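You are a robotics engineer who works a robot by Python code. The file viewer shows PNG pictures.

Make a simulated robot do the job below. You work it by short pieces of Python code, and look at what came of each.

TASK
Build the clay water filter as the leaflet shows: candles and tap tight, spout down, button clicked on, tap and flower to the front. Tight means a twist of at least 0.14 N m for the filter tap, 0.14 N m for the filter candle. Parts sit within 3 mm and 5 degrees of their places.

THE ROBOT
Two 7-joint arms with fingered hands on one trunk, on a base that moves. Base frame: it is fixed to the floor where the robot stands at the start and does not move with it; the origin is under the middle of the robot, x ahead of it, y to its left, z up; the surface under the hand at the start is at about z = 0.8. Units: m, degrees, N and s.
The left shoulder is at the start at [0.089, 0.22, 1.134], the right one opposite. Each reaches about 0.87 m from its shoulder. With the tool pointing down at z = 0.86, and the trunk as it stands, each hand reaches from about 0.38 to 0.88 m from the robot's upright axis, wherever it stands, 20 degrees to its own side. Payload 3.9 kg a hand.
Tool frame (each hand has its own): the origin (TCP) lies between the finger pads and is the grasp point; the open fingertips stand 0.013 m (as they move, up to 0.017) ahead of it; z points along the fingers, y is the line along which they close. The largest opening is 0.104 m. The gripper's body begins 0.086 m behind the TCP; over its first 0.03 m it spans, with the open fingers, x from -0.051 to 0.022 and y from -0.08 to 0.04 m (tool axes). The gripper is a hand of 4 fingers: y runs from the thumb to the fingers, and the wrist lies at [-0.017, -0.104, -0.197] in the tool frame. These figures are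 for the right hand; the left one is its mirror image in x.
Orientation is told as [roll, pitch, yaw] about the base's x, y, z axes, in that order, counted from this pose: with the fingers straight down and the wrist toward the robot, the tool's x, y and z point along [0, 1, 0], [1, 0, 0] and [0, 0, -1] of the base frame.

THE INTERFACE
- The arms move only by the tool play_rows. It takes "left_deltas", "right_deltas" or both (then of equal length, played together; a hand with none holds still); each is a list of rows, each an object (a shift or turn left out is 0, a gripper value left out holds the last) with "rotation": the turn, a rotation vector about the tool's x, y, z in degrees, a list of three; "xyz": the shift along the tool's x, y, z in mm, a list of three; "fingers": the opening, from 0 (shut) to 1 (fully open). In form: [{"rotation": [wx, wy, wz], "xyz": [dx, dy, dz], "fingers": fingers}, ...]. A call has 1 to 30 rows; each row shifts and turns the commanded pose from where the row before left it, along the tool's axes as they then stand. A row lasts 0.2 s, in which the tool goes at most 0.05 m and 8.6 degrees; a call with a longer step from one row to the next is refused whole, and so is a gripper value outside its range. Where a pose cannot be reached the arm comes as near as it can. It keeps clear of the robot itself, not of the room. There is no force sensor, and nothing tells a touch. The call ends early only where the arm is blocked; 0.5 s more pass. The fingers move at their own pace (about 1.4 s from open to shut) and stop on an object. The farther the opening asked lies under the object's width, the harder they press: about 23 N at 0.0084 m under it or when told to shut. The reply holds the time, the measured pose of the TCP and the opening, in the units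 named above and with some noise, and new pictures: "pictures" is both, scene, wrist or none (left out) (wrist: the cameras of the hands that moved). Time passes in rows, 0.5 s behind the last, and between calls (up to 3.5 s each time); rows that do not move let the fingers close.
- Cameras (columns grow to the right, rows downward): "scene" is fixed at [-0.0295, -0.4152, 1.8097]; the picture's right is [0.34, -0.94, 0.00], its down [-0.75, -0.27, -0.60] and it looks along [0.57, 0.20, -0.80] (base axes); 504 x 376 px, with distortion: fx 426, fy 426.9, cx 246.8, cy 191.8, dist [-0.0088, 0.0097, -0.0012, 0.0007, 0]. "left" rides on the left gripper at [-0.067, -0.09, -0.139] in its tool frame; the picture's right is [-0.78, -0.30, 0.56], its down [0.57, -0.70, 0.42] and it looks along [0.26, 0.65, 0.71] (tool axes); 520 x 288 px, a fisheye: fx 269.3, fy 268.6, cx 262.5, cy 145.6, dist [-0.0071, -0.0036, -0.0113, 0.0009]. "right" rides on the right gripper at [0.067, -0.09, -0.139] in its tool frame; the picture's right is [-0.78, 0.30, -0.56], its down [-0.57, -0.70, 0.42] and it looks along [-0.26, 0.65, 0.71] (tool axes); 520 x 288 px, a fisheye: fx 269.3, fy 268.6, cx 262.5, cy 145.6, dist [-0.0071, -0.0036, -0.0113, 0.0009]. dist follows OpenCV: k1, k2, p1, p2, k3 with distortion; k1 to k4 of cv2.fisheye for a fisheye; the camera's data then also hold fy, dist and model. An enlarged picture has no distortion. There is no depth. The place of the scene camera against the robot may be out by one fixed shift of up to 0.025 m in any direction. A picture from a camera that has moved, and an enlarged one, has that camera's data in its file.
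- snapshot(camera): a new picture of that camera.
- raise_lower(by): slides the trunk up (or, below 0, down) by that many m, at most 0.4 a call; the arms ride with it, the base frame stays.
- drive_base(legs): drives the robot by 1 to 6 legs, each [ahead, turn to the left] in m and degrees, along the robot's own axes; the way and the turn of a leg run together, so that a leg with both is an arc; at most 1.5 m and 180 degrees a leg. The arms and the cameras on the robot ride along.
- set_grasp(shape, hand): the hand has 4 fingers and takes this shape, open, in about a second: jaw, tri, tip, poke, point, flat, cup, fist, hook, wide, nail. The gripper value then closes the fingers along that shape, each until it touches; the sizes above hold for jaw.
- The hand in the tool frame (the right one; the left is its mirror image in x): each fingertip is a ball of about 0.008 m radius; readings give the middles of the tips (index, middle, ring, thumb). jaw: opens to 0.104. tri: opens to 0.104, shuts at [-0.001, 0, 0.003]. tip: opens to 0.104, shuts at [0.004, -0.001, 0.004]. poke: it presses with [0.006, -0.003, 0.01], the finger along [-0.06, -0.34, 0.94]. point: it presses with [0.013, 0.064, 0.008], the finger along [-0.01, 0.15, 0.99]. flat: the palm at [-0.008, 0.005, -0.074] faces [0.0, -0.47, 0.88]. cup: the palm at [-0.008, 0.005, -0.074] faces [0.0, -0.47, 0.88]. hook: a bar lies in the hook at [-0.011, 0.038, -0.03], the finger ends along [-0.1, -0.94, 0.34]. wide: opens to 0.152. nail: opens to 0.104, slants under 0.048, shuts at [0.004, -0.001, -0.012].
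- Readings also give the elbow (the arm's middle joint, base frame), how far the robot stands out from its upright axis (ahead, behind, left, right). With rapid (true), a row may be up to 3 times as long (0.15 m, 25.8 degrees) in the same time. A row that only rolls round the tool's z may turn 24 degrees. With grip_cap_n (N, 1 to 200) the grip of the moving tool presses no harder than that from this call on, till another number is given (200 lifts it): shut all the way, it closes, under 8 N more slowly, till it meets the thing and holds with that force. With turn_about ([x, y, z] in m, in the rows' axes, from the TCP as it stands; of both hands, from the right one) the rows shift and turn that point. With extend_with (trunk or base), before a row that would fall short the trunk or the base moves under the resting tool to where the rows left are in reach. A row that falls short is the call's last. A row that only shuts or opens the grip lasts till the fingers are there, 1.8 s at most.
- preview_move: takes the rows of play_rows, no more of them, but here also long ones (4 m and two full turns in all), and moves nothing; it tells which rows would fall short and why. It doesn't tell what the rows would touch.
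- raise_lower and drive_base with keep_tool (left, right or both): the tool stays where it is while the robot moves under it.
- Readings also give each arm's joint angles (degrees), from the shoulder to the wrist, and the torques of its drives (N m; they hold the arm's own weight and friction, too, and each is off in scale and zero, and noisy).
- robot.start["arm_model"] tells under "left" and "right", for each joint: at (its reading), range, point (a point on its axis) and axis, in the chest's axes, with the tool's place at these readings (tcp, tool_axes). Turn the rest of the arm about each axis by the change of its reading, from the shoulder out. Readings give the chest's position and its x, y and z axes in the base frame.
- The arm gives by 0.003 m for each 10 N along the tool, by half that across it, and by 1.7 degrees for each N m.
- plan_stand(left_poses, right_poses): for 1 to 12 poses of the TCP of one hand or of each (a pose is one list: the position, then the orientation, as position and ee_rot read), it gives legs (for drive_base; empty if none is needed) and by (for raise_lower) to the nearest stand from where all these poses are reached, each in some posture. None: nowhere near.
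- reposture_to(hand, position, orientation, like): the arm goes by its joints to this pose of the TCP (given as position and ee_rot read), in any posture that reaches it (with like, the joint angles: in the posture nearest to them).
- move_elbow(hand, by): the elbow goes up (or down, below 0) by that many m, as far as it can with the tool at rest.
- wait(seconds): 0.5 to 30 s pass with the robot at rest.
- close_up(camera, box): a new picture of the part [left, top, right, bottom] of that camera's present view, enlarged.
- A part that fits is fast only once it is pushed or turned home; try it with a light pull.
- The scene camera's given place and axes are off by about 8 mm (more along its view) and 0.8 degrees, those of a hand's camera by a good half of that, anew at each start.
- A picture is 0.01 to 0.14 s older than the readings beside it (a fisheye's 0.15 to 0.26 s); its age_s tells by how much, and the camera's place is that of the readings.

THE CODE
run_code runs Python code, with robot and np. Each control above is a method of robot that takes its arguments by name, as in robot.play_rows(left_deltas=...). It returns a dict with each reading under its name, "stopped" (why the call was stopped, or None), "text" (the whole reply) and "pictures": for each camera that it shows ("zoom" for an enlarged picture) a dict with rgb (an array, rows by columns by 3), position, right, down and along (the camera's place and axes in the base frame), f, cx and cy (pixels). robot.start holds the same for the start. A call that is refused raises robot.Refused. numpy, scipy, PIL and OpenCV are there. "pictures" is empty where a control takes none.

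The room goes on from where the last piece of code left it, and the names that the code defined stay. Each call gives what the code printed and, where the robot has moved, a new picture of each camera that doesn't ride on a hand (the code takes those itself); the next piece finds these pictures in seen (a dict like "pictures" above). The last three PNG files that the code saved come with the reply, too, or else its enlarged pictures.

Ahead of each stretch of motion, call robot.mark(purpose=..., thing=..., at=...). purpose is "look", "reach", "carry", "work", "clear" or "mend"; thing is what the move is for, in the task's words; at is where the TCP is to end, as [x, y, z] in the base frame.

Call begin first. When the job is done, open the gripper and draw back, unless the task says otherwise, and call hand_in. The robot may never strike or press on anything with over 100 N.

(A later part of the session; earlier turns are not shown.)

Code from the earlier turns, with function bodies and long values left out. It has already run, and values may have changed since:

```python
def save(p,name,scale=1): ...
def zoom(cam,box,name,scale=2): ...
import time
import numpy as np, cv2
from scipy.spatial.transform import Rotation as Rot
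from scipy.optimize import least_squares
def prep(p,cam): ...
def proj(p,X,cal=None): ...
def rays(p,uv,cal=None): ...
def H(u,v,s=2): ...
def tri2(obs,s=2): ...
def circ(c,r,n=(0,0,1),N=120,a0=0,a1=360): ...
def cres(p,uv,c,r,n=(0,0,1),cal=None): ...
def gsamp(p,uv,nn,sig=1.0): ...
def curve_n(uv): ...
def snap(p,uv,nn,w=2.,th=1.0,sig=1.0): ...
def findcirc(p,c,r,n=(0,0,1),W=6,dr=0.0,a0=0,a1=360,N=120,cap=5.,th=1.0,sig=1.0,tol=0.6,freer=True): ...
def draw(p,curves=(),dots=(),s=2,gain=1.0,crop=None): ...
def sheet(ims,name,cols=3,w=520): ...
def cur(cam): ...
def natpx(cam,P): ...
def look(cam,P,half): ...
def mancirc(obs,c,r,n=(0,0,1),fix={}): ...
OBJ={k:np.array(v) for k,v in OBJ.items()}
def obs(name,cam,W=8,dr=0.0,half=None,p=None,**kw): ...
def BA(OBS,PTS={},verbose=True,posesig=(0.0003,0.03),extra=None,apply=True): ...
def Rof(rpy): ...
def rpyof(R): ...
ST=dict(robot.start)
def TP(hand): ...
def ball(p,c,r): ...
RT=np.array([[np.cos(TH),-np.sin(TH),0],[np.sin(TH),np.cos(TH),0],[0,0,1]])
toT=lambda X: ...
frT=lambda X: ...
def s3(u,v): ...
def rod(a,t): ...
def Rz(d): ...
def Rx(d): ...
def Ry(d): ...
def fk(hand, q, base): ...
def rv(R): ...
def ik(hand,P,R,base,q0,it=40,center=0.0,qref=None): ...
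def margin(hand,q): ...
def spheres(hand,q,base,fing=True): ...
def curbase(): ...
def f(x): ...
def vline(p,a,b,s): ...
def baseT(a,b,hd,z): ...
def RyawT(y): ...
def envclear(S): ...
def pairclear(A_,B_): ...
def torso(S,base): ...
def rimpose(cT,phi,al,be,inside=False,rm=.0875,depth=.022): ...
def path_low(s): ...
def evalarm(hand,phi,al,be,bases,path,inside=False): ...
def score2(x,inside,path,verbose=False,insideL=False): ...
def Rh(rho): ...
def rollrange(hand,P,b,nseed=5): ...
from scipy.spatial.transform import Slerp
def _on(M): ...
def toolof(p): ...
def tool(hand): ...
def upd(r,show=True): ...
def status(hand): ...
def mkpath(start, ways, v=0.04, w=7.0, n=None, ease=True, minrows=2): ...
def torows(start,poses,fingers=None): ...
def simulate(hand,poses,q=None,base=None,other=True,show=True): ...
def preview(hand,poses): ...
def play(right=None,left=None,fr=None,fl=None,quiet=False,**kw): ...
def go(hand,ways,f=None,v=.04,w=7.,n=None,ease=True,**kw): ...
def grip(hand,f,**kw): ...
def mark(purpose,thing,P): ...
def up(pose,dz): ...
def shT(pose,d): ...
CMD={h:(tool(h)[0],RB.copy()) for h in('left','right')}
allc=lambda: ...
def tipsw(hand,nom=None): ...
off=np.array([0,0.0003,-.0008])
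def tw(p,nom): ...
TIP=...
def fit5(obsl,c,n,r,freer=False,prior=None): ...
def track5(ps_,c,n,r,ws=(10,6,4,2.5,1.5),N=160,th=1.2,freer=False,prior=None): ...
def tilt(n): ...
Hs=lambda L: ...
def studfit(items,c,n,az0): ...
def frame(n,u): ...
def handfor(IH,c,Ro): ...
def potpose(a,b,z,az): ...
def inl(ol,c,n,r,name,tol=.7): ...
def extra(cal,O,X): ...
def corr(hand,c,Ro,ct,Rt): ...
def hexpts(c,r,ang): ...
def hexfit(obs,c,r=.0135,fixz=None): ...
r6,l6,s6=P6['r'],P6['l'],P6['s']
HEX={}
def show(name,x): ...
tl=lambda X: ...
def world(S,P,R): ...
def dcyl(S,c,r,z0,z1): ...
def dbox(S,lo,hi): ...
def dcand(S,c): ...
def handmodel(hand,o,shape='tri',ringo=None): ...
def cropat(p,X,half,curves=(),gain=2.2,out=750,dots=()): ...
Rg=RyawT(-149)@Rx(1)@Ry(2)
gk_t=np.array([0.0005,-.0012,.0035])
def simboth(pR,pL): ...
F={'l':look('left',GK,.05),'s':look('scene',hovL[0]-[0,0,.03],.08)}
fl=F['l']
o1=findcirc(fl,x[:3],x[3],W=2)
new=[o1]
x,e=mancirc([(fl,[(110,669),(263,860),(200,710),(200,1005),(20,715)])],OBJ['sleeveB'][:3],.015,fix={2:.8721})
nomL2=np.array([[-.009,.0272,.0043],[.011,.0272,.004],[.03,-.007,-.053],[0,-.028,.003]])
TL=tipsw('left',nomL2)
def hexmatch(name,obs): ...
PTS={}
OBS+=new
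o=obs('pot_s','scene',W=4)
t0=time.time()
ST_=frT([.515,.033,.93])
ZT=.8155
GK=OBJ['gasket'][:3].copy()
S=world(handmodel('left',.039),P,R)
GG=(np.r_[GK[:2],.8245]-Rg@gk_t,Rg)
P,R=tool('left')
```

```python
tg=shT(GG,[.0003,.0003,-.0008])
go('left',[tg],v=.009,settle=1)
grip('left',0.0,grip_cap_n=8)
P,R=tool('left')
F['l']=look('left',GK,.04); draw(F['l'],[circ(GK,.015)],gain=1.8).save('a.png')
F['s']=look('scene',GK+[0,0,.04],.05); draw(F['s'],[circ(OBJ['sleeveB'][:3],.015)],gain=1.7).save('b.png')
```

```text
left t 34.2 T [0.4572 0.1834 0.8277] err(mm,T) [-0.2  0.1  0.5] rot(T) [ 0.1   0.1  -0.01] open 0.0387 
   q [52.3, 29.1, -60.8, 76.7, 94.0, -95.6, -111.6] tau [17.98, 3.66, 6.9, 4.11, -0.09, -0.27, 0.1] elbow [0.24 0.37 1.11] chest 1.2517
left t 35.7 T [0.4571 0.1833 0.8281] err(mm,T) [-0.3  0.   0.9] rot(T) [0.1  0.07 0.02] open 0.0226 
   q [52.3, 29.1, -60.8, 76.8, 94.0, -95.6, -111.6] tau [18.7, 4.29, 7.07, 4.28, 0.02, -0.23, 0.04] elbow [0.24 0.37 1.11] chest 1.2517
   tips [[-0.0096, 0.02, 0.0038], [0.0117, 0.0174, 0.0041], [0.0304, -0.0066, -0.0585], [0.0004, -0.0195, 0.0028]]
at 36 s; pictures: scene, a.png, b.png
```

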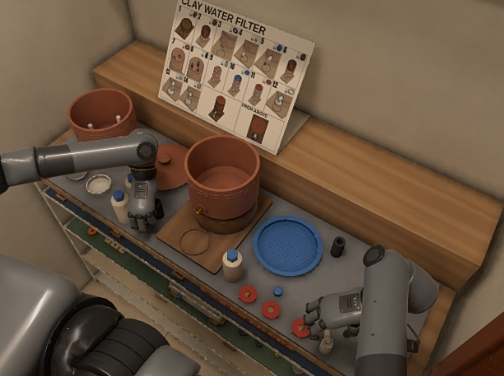

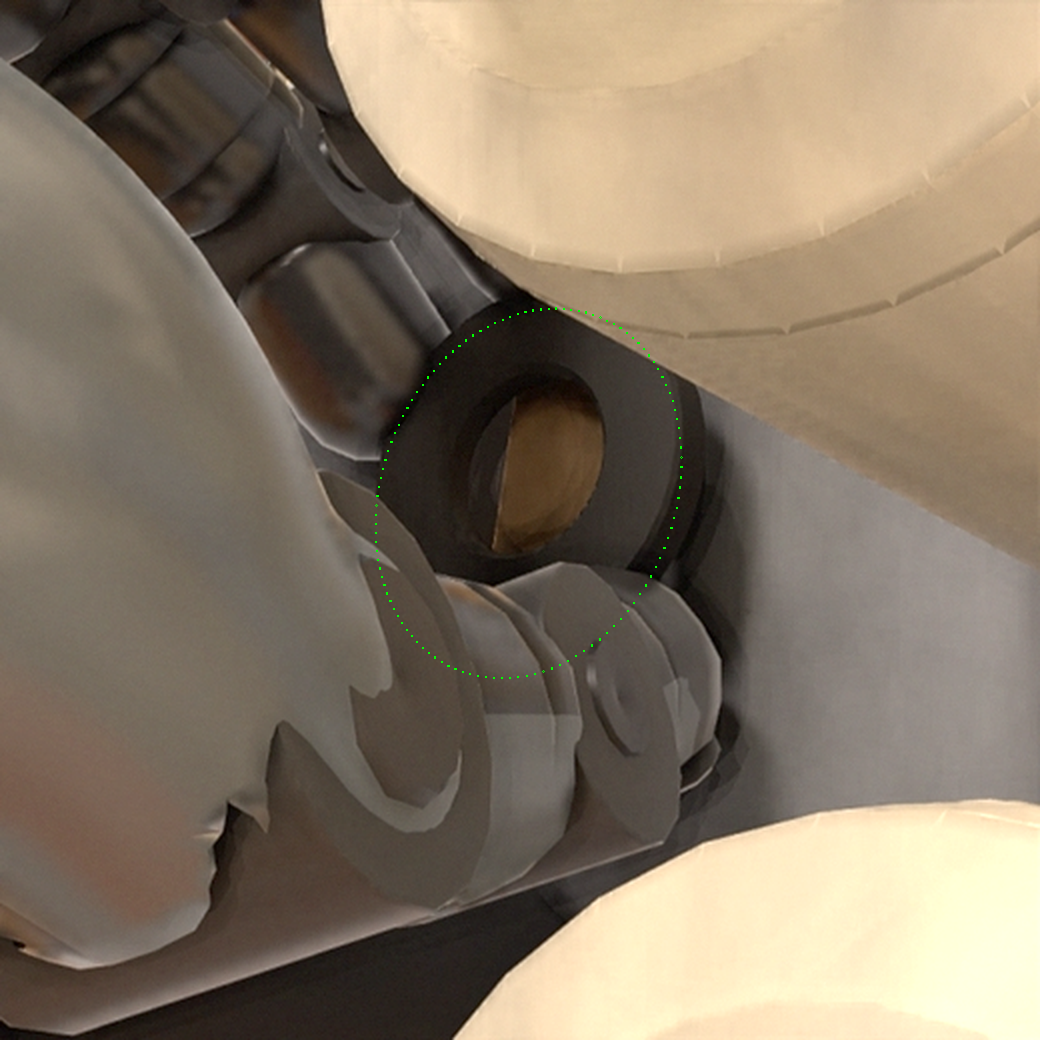

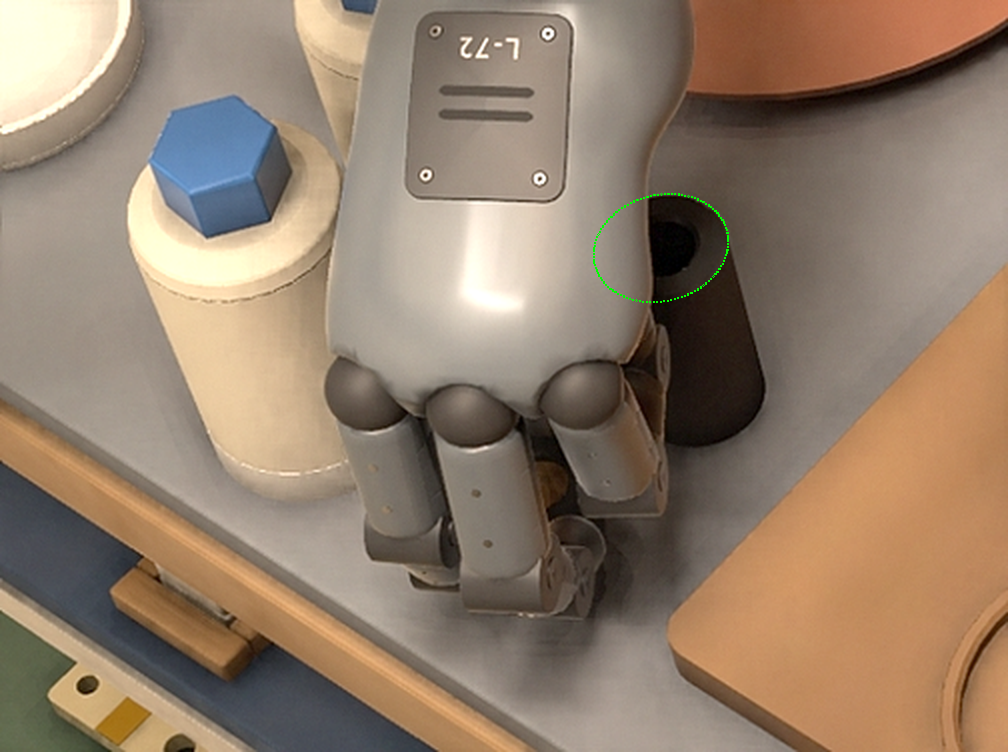

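```python
cl=cropat(F['stud_l'],ST_,.03,gain=1.3).pic; cs_=cropat(F['stud_s'],ST_,.03,gain=1.5).pic
def lineres(p,uv,Pa,d,r):
    o,dd=rays(p,np.array(uv,float)); m=np.cross(dd,d); m/=np.linalg.norm(m,axis=1,keepdims=True)
    D=np.linalg.norm(Pa-o); return (np.abs(m@(Pa-o))-r)*p['f']/D
def f(x):
    B=x[:3]; d=frT([np.cos(np.radians(x[3])),np.sin(np.radians(x[3])),0]); L=x[4]; rs=x[5]; rb=x[6]
    res=[lineres(cl,[(302,271),(233,485),(482,297),(421,504)],B,d,rs),lineres(cs_,[(285,368),(375,268),(421,472),(520,352)],B,d,rs),
     cres(cl,np.array([(88,485),(130,466),(548,525),(440,535),(250,517),(470,497)],float),B,rb,d),cres(cs_,np.array([(293,190),(340,143),(500,230),(620,390),(585,450)],float),B,rb,d),
     cres(cs_,np.array([(268,395),(310,372),(405,465),(380,499)],float),B+d*(L-.001),rs,d),proj(cl,B+d*L)-[396,269],proj(cs_,B+d*L)-[333,447]]
    return np.concatenate(res)
s=least_squares(f,np.r_[frT([.525,.033,.93]),180,.016,.007,.0175],x_scale=[.001]*3+[1]+[.001]*3,loss='soft_l1',f_scale=2); x=s.x
print('boss',toT(x[:3]),x[3:],np.round(s.fun,0))
print('az from centre',np.degrees(np.arctan2(*toT(x[:3]-OBJ['pot_s'][:3])[[1,0]])),np.linalg.norm((x[:3]-OBJ['pot_s'][:3])[:2]))
BOSS=x[:3].copy(); SL=x[4]
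Rgp=Rh(135); gk_t=np.array([0.0003,.0015,.0035])
pre=(BOSS+frT([-SL-.022,0,0])-Rgp@gk_t,Rgp)
l0=CMD['left']
ways=[up(l0,.06),up(l0,.115),(frT([.445,.11,.975]),Slerp([0,1],Rot.from_matrix([Rg,Rgp]))(.55).as_matrix()),pre]
pth=mkpath(l0,ways,v=.03,w=8); simulate('left',pth); preview('left',pth)
def scene_clear(hand,pth,o,obst,shape='tri'):
    HM=handmodel(hand,o,shape); d=np.array([[f(world(HM,*p)) for f in obst.values()] for p in pth]); print({k:(round(float(d[:,i].min())*1000,1),int(d[:,i].argmin())) for i,k in enumerate(obst)})
def dcand(S,c): return min(dcyl(S,c,.024,ZT,.902),dcyl(S,c,.0138,ZT,.920))
HEX['C']=np.r_[frT([.469,-.099,.92]),.0138,0]
OB={'slB':lambda S:dcyl(S,OBJ['sleeveB'],.015,ZT,.874),'cA':lambda S:dcand(S,HEX['A']),'cB':lambda S:dcand(S,HEX['B']),'cC':lambda S:dcand(S,HEX['C']),'pot':lambda S:dcyl(S,OBJ['pot_s'],.093,ZT,1.021),'plate':lambda S:dbox(S,[.442,-.064,0],[.72,.13,.83]),'table':lambda S:dbox(S,[.41,-1,0],[1,1,ZT])}
scene_clear('left',pth,.023,OB)
```

```text
boss [0.5243 0.0318 0.9302] [179.8917   0.0168   0.0069   0.0167] [-0.  0.  1.  1. -3. -1.  1. -6.  5.  2. -0.  2.  1.  2.  1.  4. -6. -2. -4.  1.  5.  3.  1. -0.  4. -5. -3.]
az from centre -179.63295780183253 0.09496654423862208
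sim left rows 17 ikerr 0.0000 margin 8 env 0.083 torso 0.074 other 0.303 [ 24.  34. -76. 113. -27. -42. -60.]
preview: every row is in reach
left 
{'slB': (5.8, 0), 'cA': (13.4, 0), 'cB': (9.3, 0), 'cC': (62.1, 16), 'pot': (32.4, 16), 'plate': (23.6, 0), 'table': (9.4, 0)}
at 36 s; pictures: scene
```

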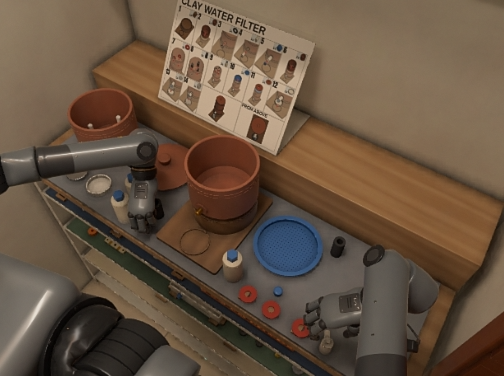

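```python
mark('carry','tap gasket',BOSS+frT([-.008,0,0]))
play(left=pth)
P,R=tool('left'); g0=P+R@gk_t; dS=RT[:,0]
mid_=(g0+BOSS)/2
F={'l':look('left',mid_,.045),'s':look('scene',mid_,.03)}
cs=[circ(g0-dS*.002,.015,dS),circ(g0-dS*.002,.0078,dS),circ(BOSS,.0167,dS),circ(BOSS-dS*(SL-.001),.007,dS)]
draw(F['l'],cs,gain=1.6).save('a.png'); cropat(F['s'],mid_,.045,cs,gain=1.7,out=1000).save('b.png')
```

```text
left t 40.0 T [0.4816 0.0326 0.9328] err(mm,T) [-0.4 -0.5  1.8] rot(T) [ 0.03  0.18 -0.07] open 0.0 
   q [16.7, 30.6, -70.6, 113.2, -25.7, -40.3, -69.4] tau [10.67, -0.47, 4.14, 7.68, -0.89, 0.42, -0.03] elbow [0.08 0.37 1.  ] chest 1.2537
at 40 s; pictures: scene, a.png, b.png
```

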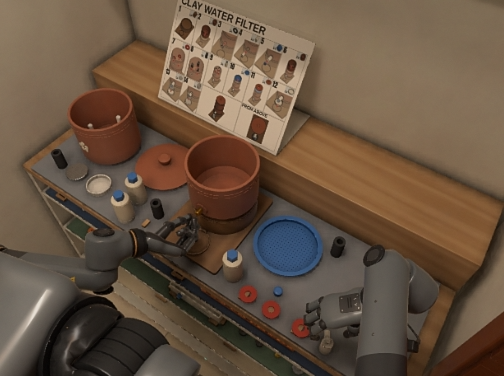

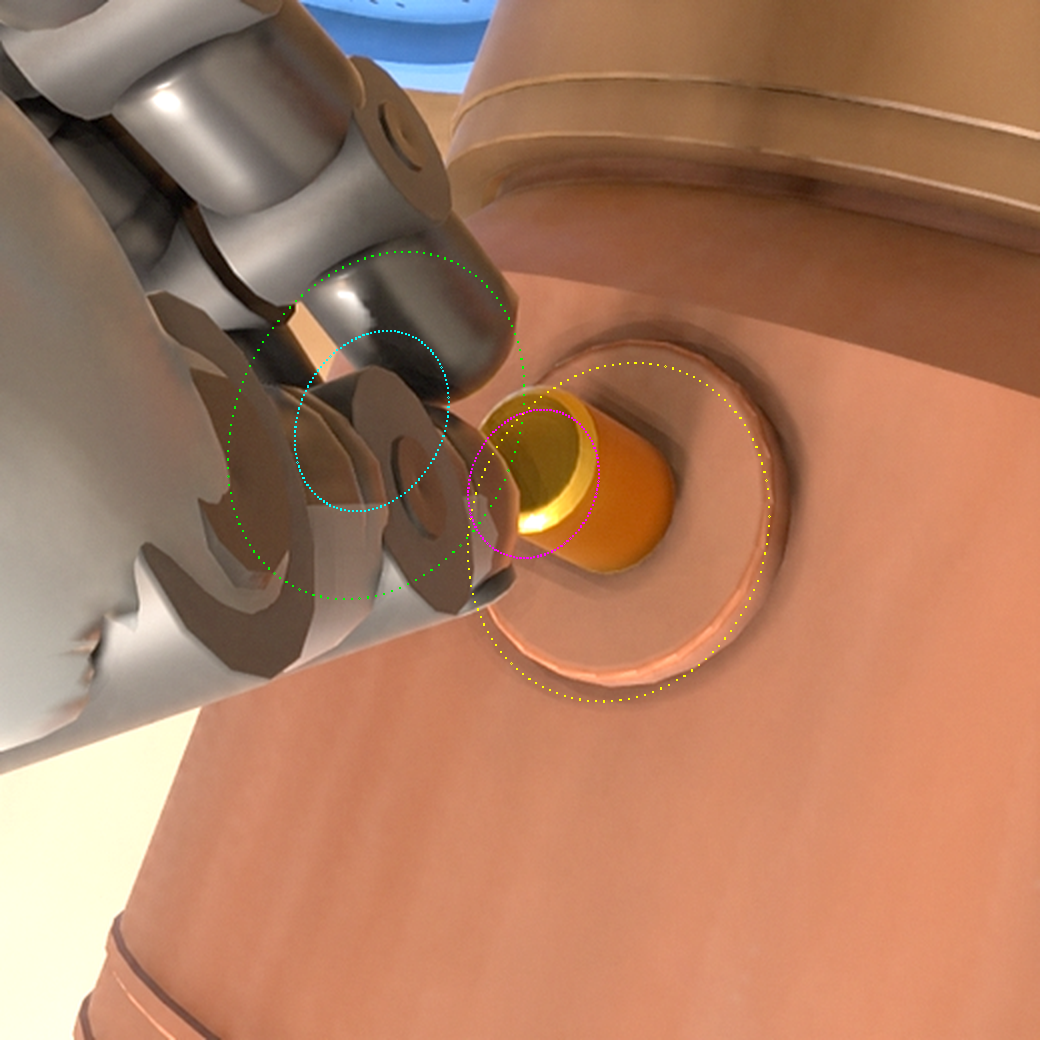

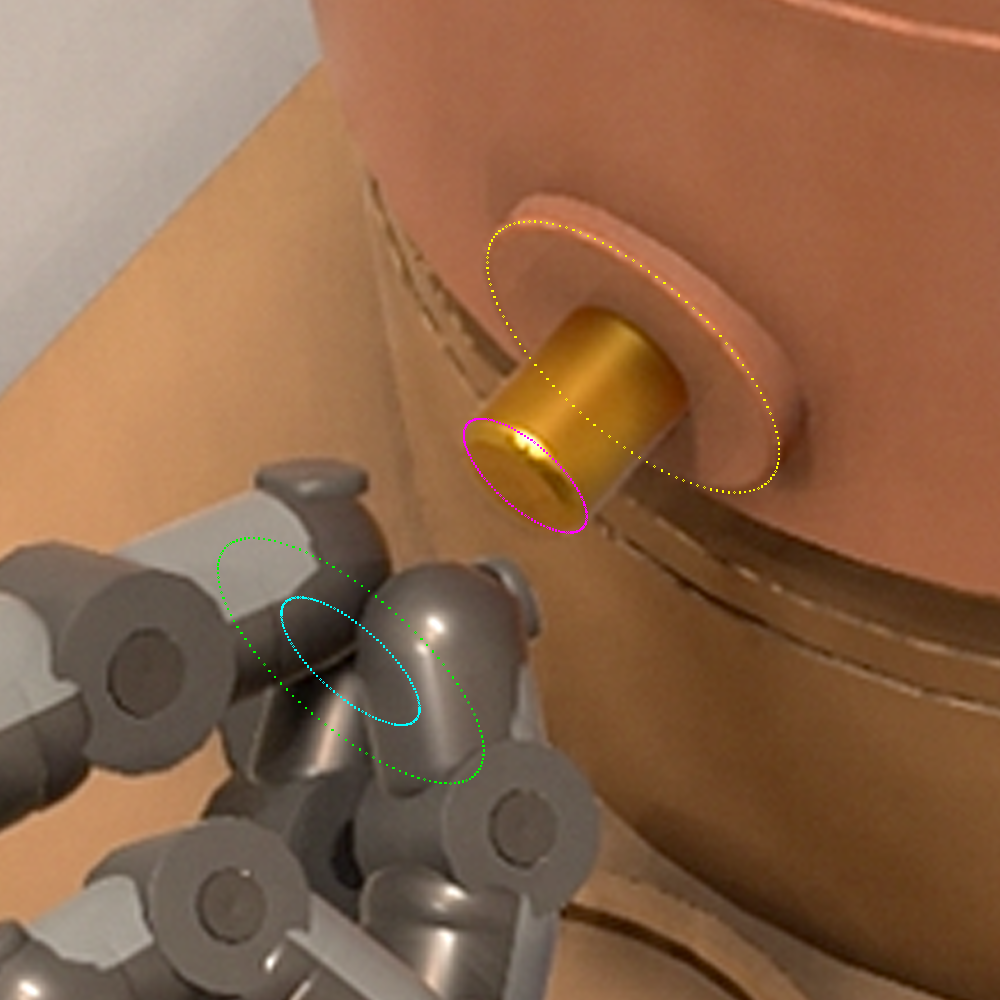

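```python
print(ST['left_fingertips'])
F['a']=zoom('scene',[95,150,275,285],'a.png'); prep(F['a'],'scene')
save(cur('left'),'b.png',2); save(cur('right'),'c.png',2)
```

```text
[[-0.0073, 0.0068, 0.0038], [0.0113, 0.0032, 0.0039], [0.0297, -0.0067, -0.0547], [0.0, -0.0068, 0.0029]]
at 40 s; pictures: a.png, b.png, c.png
```

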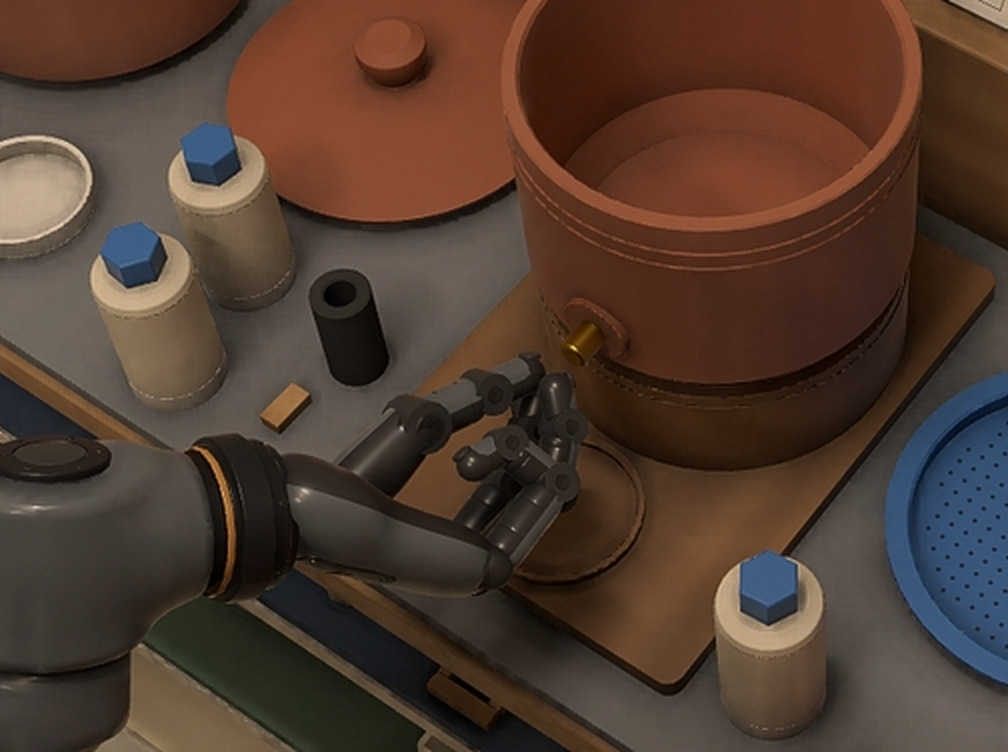

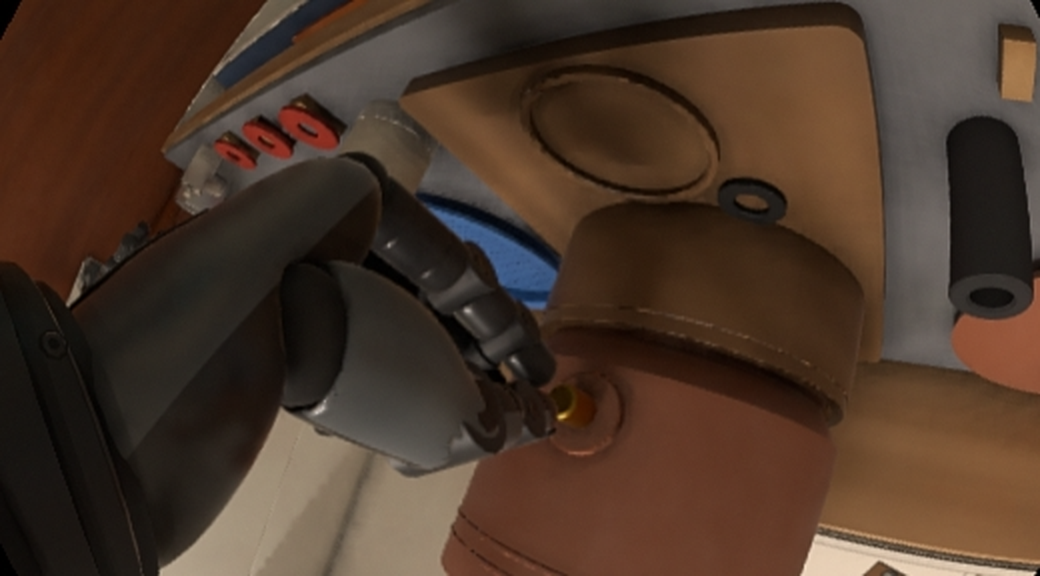

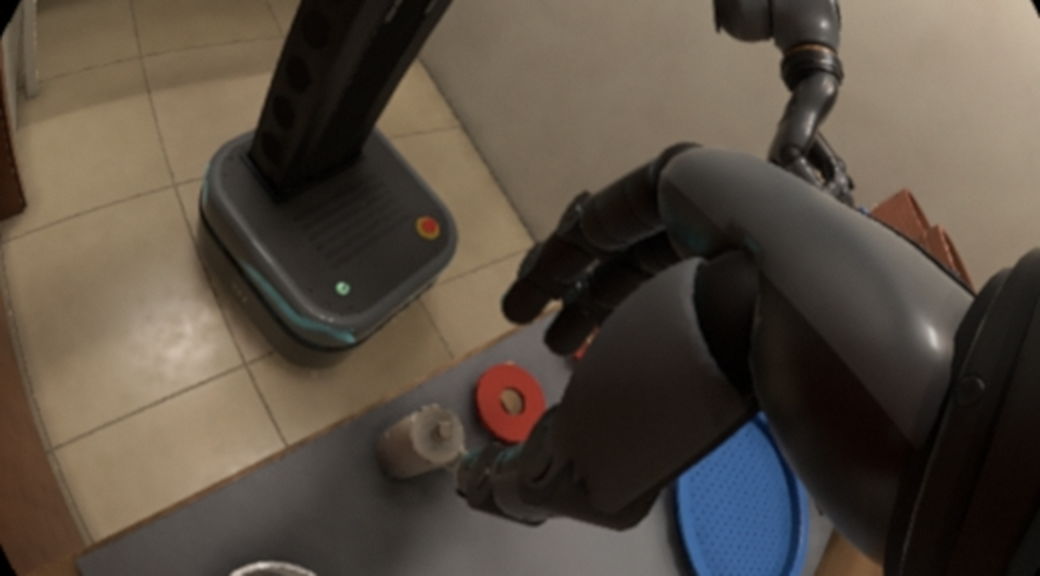

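```python
g=frT([.525,.09,.83])
F['g']=look('left',g,.04); draw(F['g'],[circ(g,.015),circ(np.r_[OBJ['stand_o'][:2],.8255],.0886,N=360)],gain=2.0).save('a.png')
F['gs']=look('scene',g,.03); cropat(F['gs'],g,.05,[circ(g,.015)],gain=1.8,out=1000).save('b.png')
F['pl']=look('left',frT([.47,.06,.83]),.08); draw(F['pl'],gain=1.6).save('c.png')
```

```text
at 40 s; pictures: a.png, b.png, c.png
```

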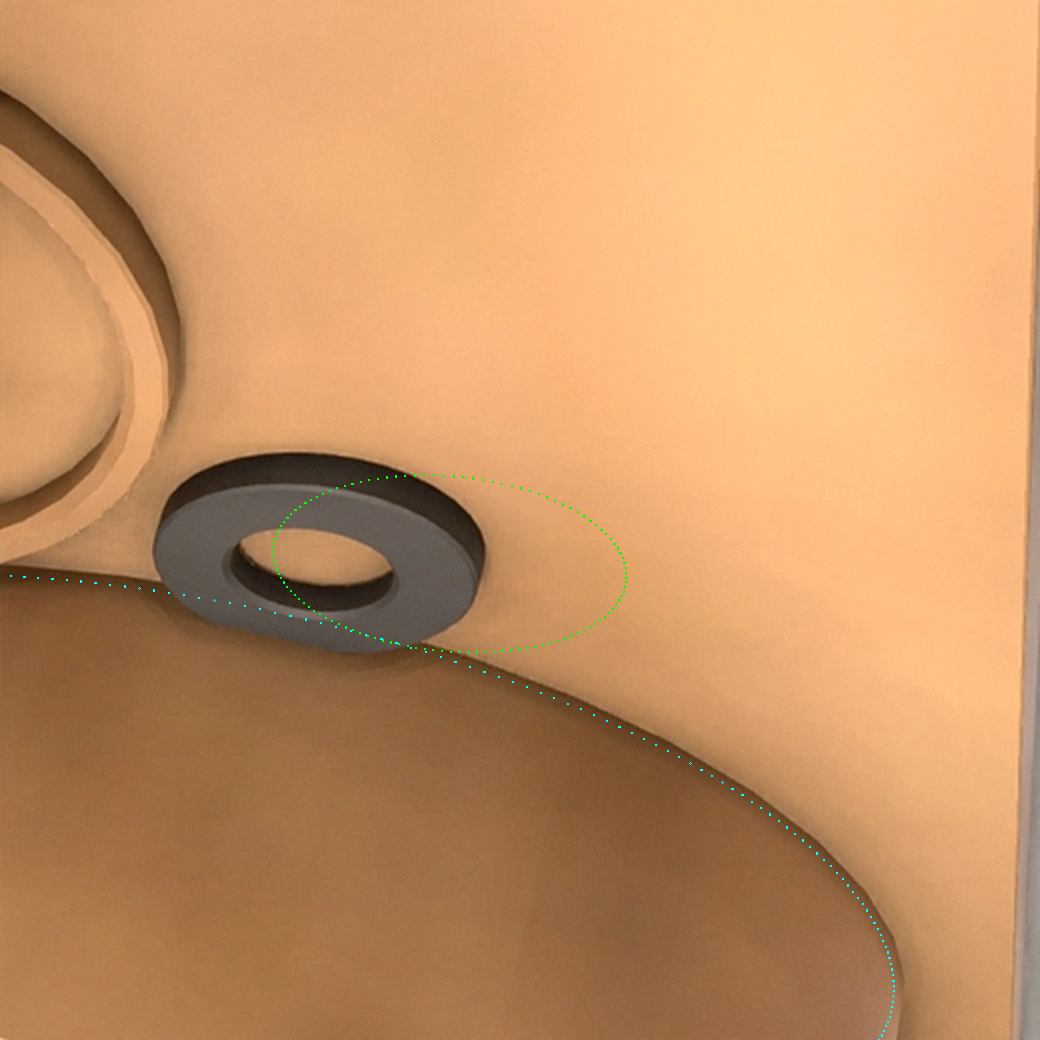

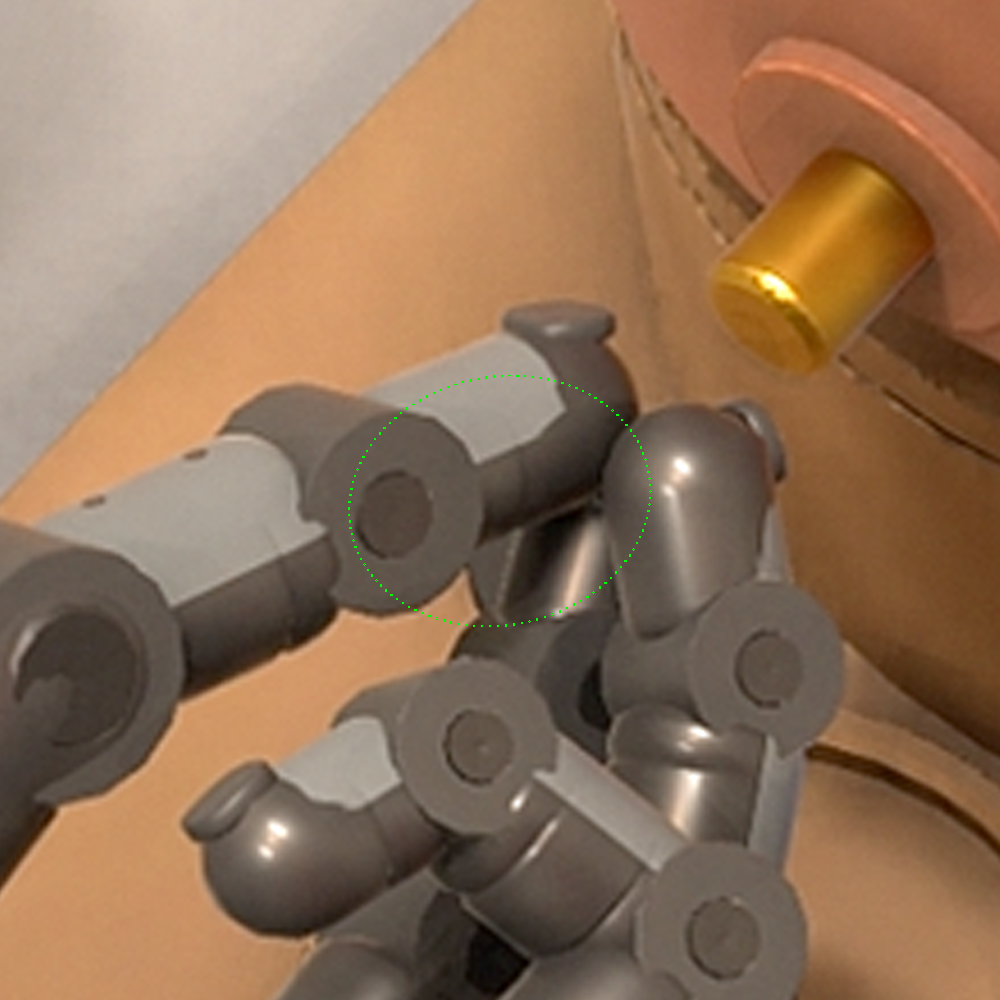

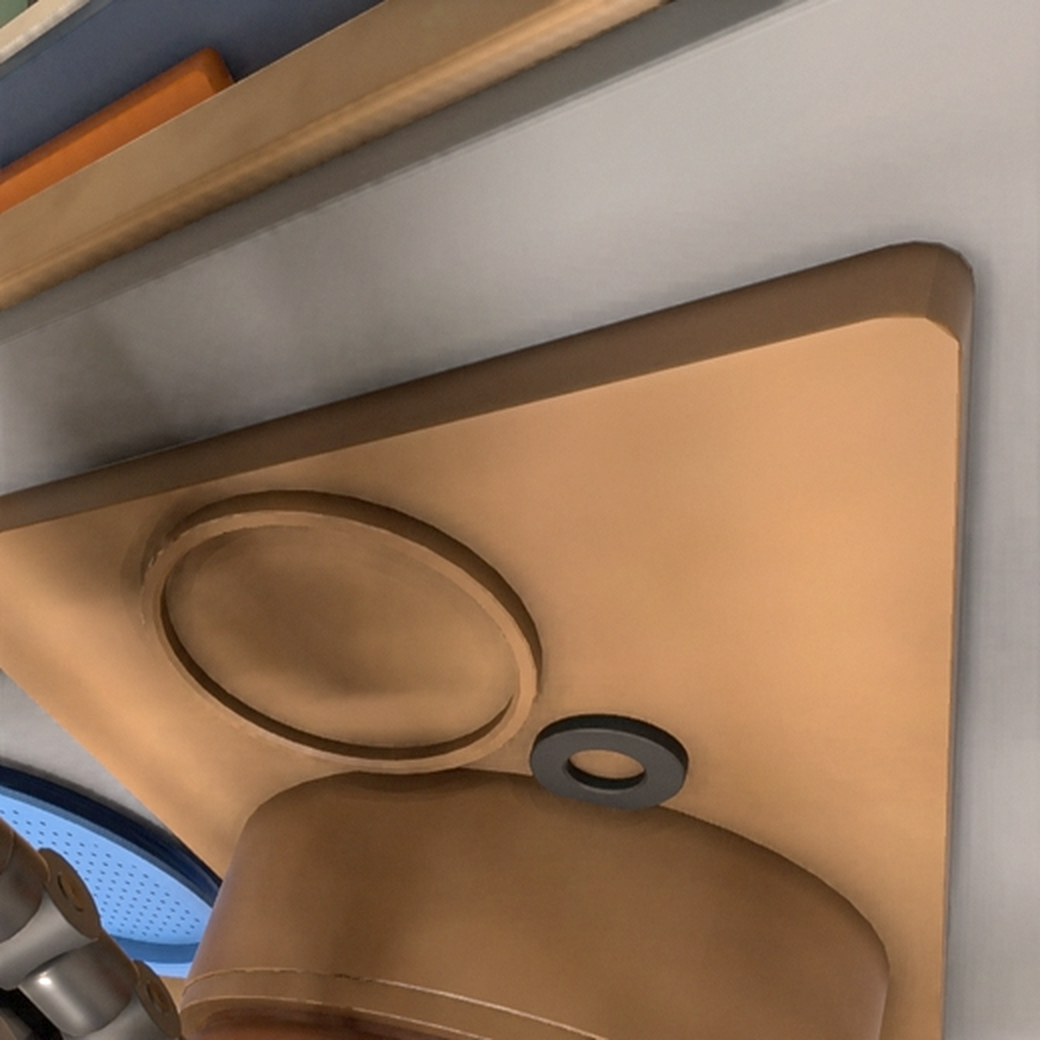

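```python
fg=F['g']
x,e=mancirc([(fg,[(156,550),(290,484),(400,497),(477,580),(420,642),(365,652),(200,615)])],frT([.526,.078,.83]),.015,fix={3:.0149}); print(toT(x[:3]),e)
x2,e=mancirc([(fg,[(156,550),(290,484),(400,497),(477,580),(420,642),(365,652),(200,615)])],frT([.526,.078,.83]),.015,fix={2:.8295}); print(toT(x2[:3]),x2[3],e)
print('thick',mancirc([(fg,[(290,452),(400,467),(200,470),(470,515)])],x2[:3]-[0,0,.004],.015,fix={0:x2[0],1:x2[1],3:.015}))
print('pedestal foot',mancirc([(fg,[(0,565),(150,578),(480,656),(700,755),(860,878),(902,970)])],np.r_[OBJ['stand_o'][:2],.8255],.0886,fix={0:OBJ['stand_o'][0],1:OBJ['stand_o'][1]}))
print('dist',np.linalg.norm((x2[:3]-OBJ['stand_o'][:3])[:2]))
G2=x2[:3].copy()
mark('mend','tap gasket',G2+frT([-.064,.013,.005]))
r=robot.set_grasp(shape='point',hand='left'); upd(r); print(ST['left_fingertips'])
P,R=tool('left'); T_=tipsw('left')
F['hs']=look('scene',P+R@[0,.01,-.03],.07); draw(F['hs'],[ball(F['hs'],t,.008) for t in T_],gain=1.7).save('a.png')
F['hl']=look('left',P+R@[0,.03,-.01],.06); draw(F['hl'],[ball(F['hl'],t,.008) for t in T_],gain=1.7).save('b.png')
```

```text
[0.5261 0.0779 0.8294] 1.39
[0.5259 0.0779 0.8295] 0.014887075421871126 1.39
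thick (array([ 0.5289, -0.0544,  0.8261,  0.015 ]), np.float64(0.69))
pedestal foot (array([ 0.6094, -0.1209,  0.8245,  0.0894]), np.float64(0.37))
dist 0.10442472938998858
[[-0.013, 0.0657, -0.0013], [0.0111, -0.0071, -0.0541], [0.0302, -0.0117, -0.0544], [-0.0203, 0.0323, -0.0281]]
at 42 s; pictures: scene, a.png, b.png
```

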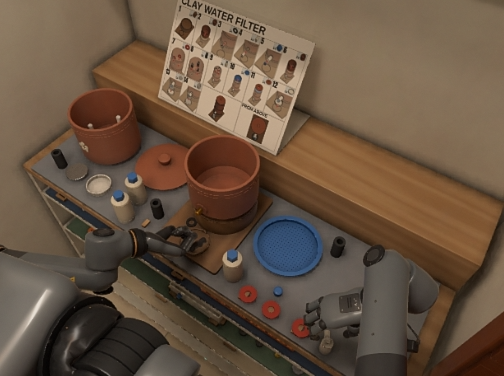

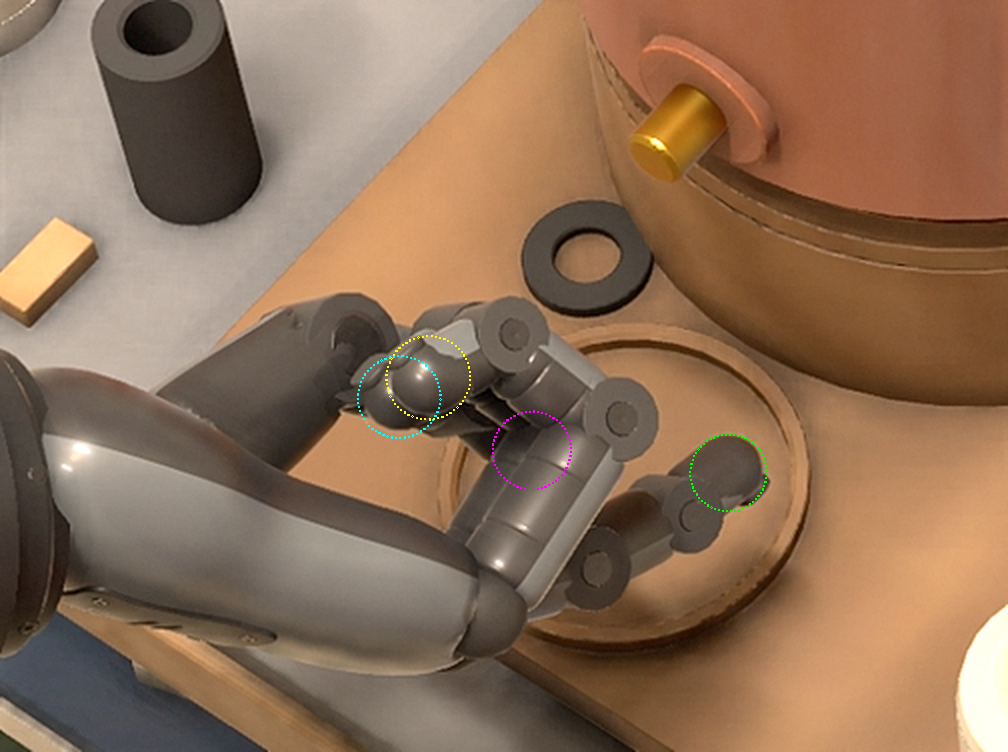

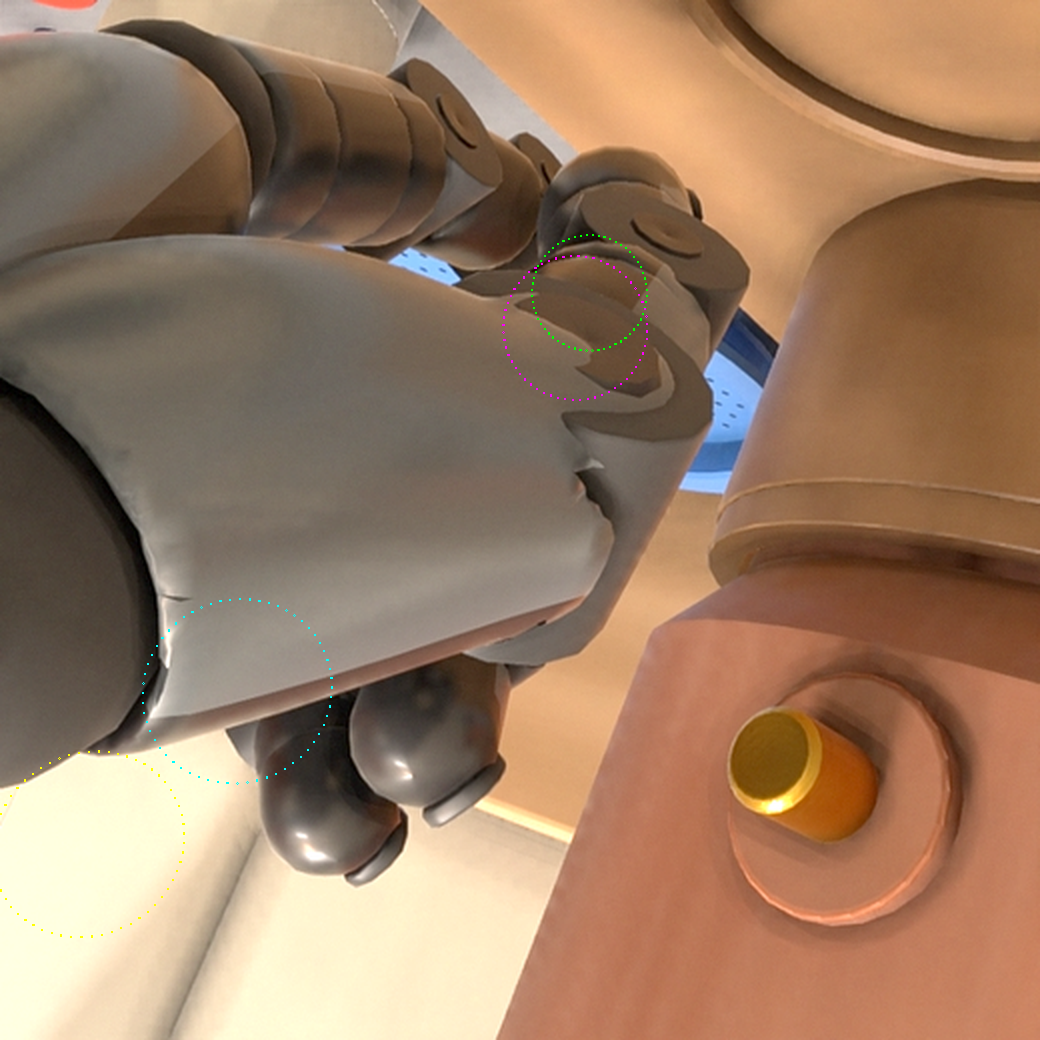

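```python
def chains(CH):
    S=[]
    for pts_,rs in CH:
        for (a,b),(ra,rb) in zip(zip(pts_,pts_[1:]),zip(rs,rs[1:])):
            for t in np.linspace(0,1,4): S.append([*(np.array(a)*(1-t)+np.array(b)*t),ra*(1-t)+rb*t])
    return np.array(S)
BODY=handmodel('right',.04)[52:]
PT=np.vstack([chains([([(.012,.029,-.08),(.013,.049,-.04),(.013,.059,-.018),(.013,.065,-.0005)],[.011,.011,.01,.008]),
 ([(-.012,.033,-.083),(-.012,.032,-.033),(-.011,0,-.033),(-.011,-.007,-.054)],[.011,.011,.01,.008]),
 ([(-.038,.029,-.082),(-.034,.024,-.035),(-.031,-.004,-.035),(-.03,-.012,-.054)],[.011,.011,.01,.008]),
 ([(.008,-.026,-.092),(.015,-.02,-.07),(.02,-.012,-.046),(.024,.014,-.028),(.02,.032,-.028)],[.016,.018,.0135,.0105,.009])]),BODY])*[-1,1,1,1]
o=findcirc(F['hs'],G2,.015,W=4); print(toT(o['c']),o['r'],o['k'])
G2=np.r_[(o['c'][:2]+G2[:2])/2,.8295]
OB['pot']=lambda S:min(dcyl(S,OBJ['pot_s'],.0925,.895,1.021),dcyl(S,OBJ['stand_o'],.0894,ZT,.895))
OB['stud']=lambda S:dbox(S,[.507,.025,.923],[.53,.039,.937])
OB['plate']=lambda S:dbox(S[12:],[.442,-.064,0],[.72,.13,.829])
tipP=np.array([-.013,.065,-.0005])
def clr(HM,pth,obst=None):
    obst=obst or OB
    d=np.array([[f(world(HM,*p)) for f in obst.values()] for p in pth]); return {k:(round(float(d[:,i].min())*1000,1),int(d[:,i].argmin())) for i,k in enumerate(obst) if d[:,i].min()<.03}
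DR=[np.r_[G2[:2],.8338],frT([.511,.094,.8338]),frT([.474,.103,.8338])]
for yaw in (-60,-40,-20,0,15):
  for al,be in ((0,0),(-10,0),(-10,10)):
    R=RyawT(yaw)@Rx(al)@Ry(be); pth=mkpath((DR[0]-R@tipP,R),[(d-R@tipP,R) for d in DR[1:]],v=.008)
    print(yaw,al,be,clr(PT,pth))
```

```text
[0.528  0.0782 0.8295] 0.014867644606201888 88
-60 0 0 {'slB': (-16.4, 6), 'cB': (20.6, 7), 'pot': (8.6, 0), 'plate': (21.8, 0), 'table': (10.3, 0)}
-60 -10 0 {'slB': (-23.9, 6), 'cA': (12.8, 1), 'cB': (-3.5, 4), 'pot': (8.6, 0), 'plate': (12.5, 0), 'table': (10.3, 0)}
-60 -10 10 {'slB': (-19.7, 4), 'cB': (0.4, 4), 'pot': (8.6, 0), 'plate': (10.2, 0), 'table': (10.3, 0)}
-40 0 0 {'slB': (-15.3, 3), 'cB': (27.8, 8), 'pot': (8.6, 0), 'plate': (21.8, 0), 'table': (10.3, 0)}
-40 -10 0 {'slB': (-16.3, 3), 'cB': (9.9, 2), 'pot': (8.6, 0), 'plate': (12.5, 0), 'table': (10.3, 0)}
-40 -10 10 {'slB': (-9.9, 3), 'cB': (28.9, 6), 'pot': (8.6, 0), 'plate': (10.2, 0), 'table': (10.3, 0)}
-20 0 0 {'slB': (-0.9, 3), 'pot': (8.6, 0), 'plate': (21.8, 0), 'table': (10.3, 0)}
-20 -10 0 {'slB': (-0.2, 2), 'pot': (8.6, 0), 'plate': (12.5, 0), 'table': (10.3, 0)}
-20 -10 10 {'slB': (7.4, 3), 'pot': (8.6, 0), 'plate': (10.2, 0), 'table': (10.3, 0)}
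0 0 0 {'slB': (18.6, 2), 'pot': (8.6, 0), 'plate': (21.8, 0), 'table': (10.3, 0)}
0 -10 0 {'slB': (22.0, 2), 'pot': (8.6, 0), 'plate': (12.5, 0), 'table': (10.3, 0)}
0 -10 10 {'slB': (28.3, 2), 'pot': (8.6, 0), 'plate': (10.2, 0), 'table': (10.3, 0)}
15 0 0 {'pot': (8.6, 0), 'plate': (21.8, 0), 'table': (10.3, 0), 'stud': (27.2, 0)}
15 -10 0 {'pot': (8.6, 0), 'plate': (12.5, 0), 'table': (10.3, 0)}
15 -10 10 {'pot': (8.6, 0), 'plate': (10.2, 0), 'table': (10.3, 0), 'stud': (24.4, 0)}
at 42 s; pictures: none, as the robot has not moved
```

```python
G2=frT([.5263,.078,.8295]); DR[0]=np.r_[G2[:2],.8338]
Rp=RyawT(-5)@Rx(-6)
tipat=lambda X:(np.asarray(X)-Rp@tipP,Rp)
hv=tipat(DR[0]+frT([-.003,.001,.016]))
ways=[(frT([.43,.07,.925]),Slerp([0,1],Rot.from_matrix([CMD['left'][1],Rp]))(.5).as_matrix()),shT(hv,[-.012,.003,.025]),hv]
pth=mkpath(CMD['left'],ways,v=.03,w=8); simulate('left',pth); print(clr(PT,pth)); preview('left',pth+[tipat(d) for d in DR]);
```

```text
sim left rows 21 ikerr 0.0000 margin 18 env 0.085 torso -0.038 other 0.243 [ -7.  -2. -41. 107. -19. -62.  20.]
{'slB': (22.2, 20), 'pot': (9.9, 20), 'table': (26.3, 20), 'stud': (19.4, 14)}
preview: every row is in reach
left
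at 42 s; pictures: scene
```

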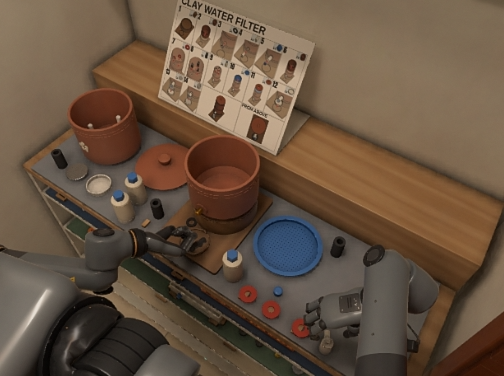

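```python
mark('mend','tap gasket',tipat(DR[0])[0])
play(left=pth); print(ST['left_fingertips'])
P,R=tool('left'); T_=tipsw('left')
F['s']=look('scene',G2+[0,0,.02],.04); cropat(F['s'],G2+[0,0,.02],.05,[circ(G2,.015),ball(F['s'],T_[0],.0072)],gain=1.8,out=900).save('a.png')
F['l']=look('left',G2,.05); draw(F['l'],[circ(G2,.015),ball(F['l'],T_[0],.0072)],gain=1.8).save('b.png')
```

```text
left t 46.4 T [0.46   0.0975 0.844 ] err(mm,T) [-0.1 -0.   1.5] rot(T) [ 0.04 -0.05 -0.06] open 0.0959 
   q [2.1, 12.2, -48.6, 109.2, -14.0, -64.8, 35.4] tau [8.72, -2.15, 1.84, 8.34, -1.07, 0.79, 0.11] elbow [0.03 0.28 0.96] chest 1.2522
[[-0.0129, 0.0614, 0.0004], [0.0112, -0.0068, -0.0565], [0.0299, -0.0101, -0.0616], [-0.0183, 0.0301, -0.0279]]
at 46 s; pictures: scene, a.png, b.png
```

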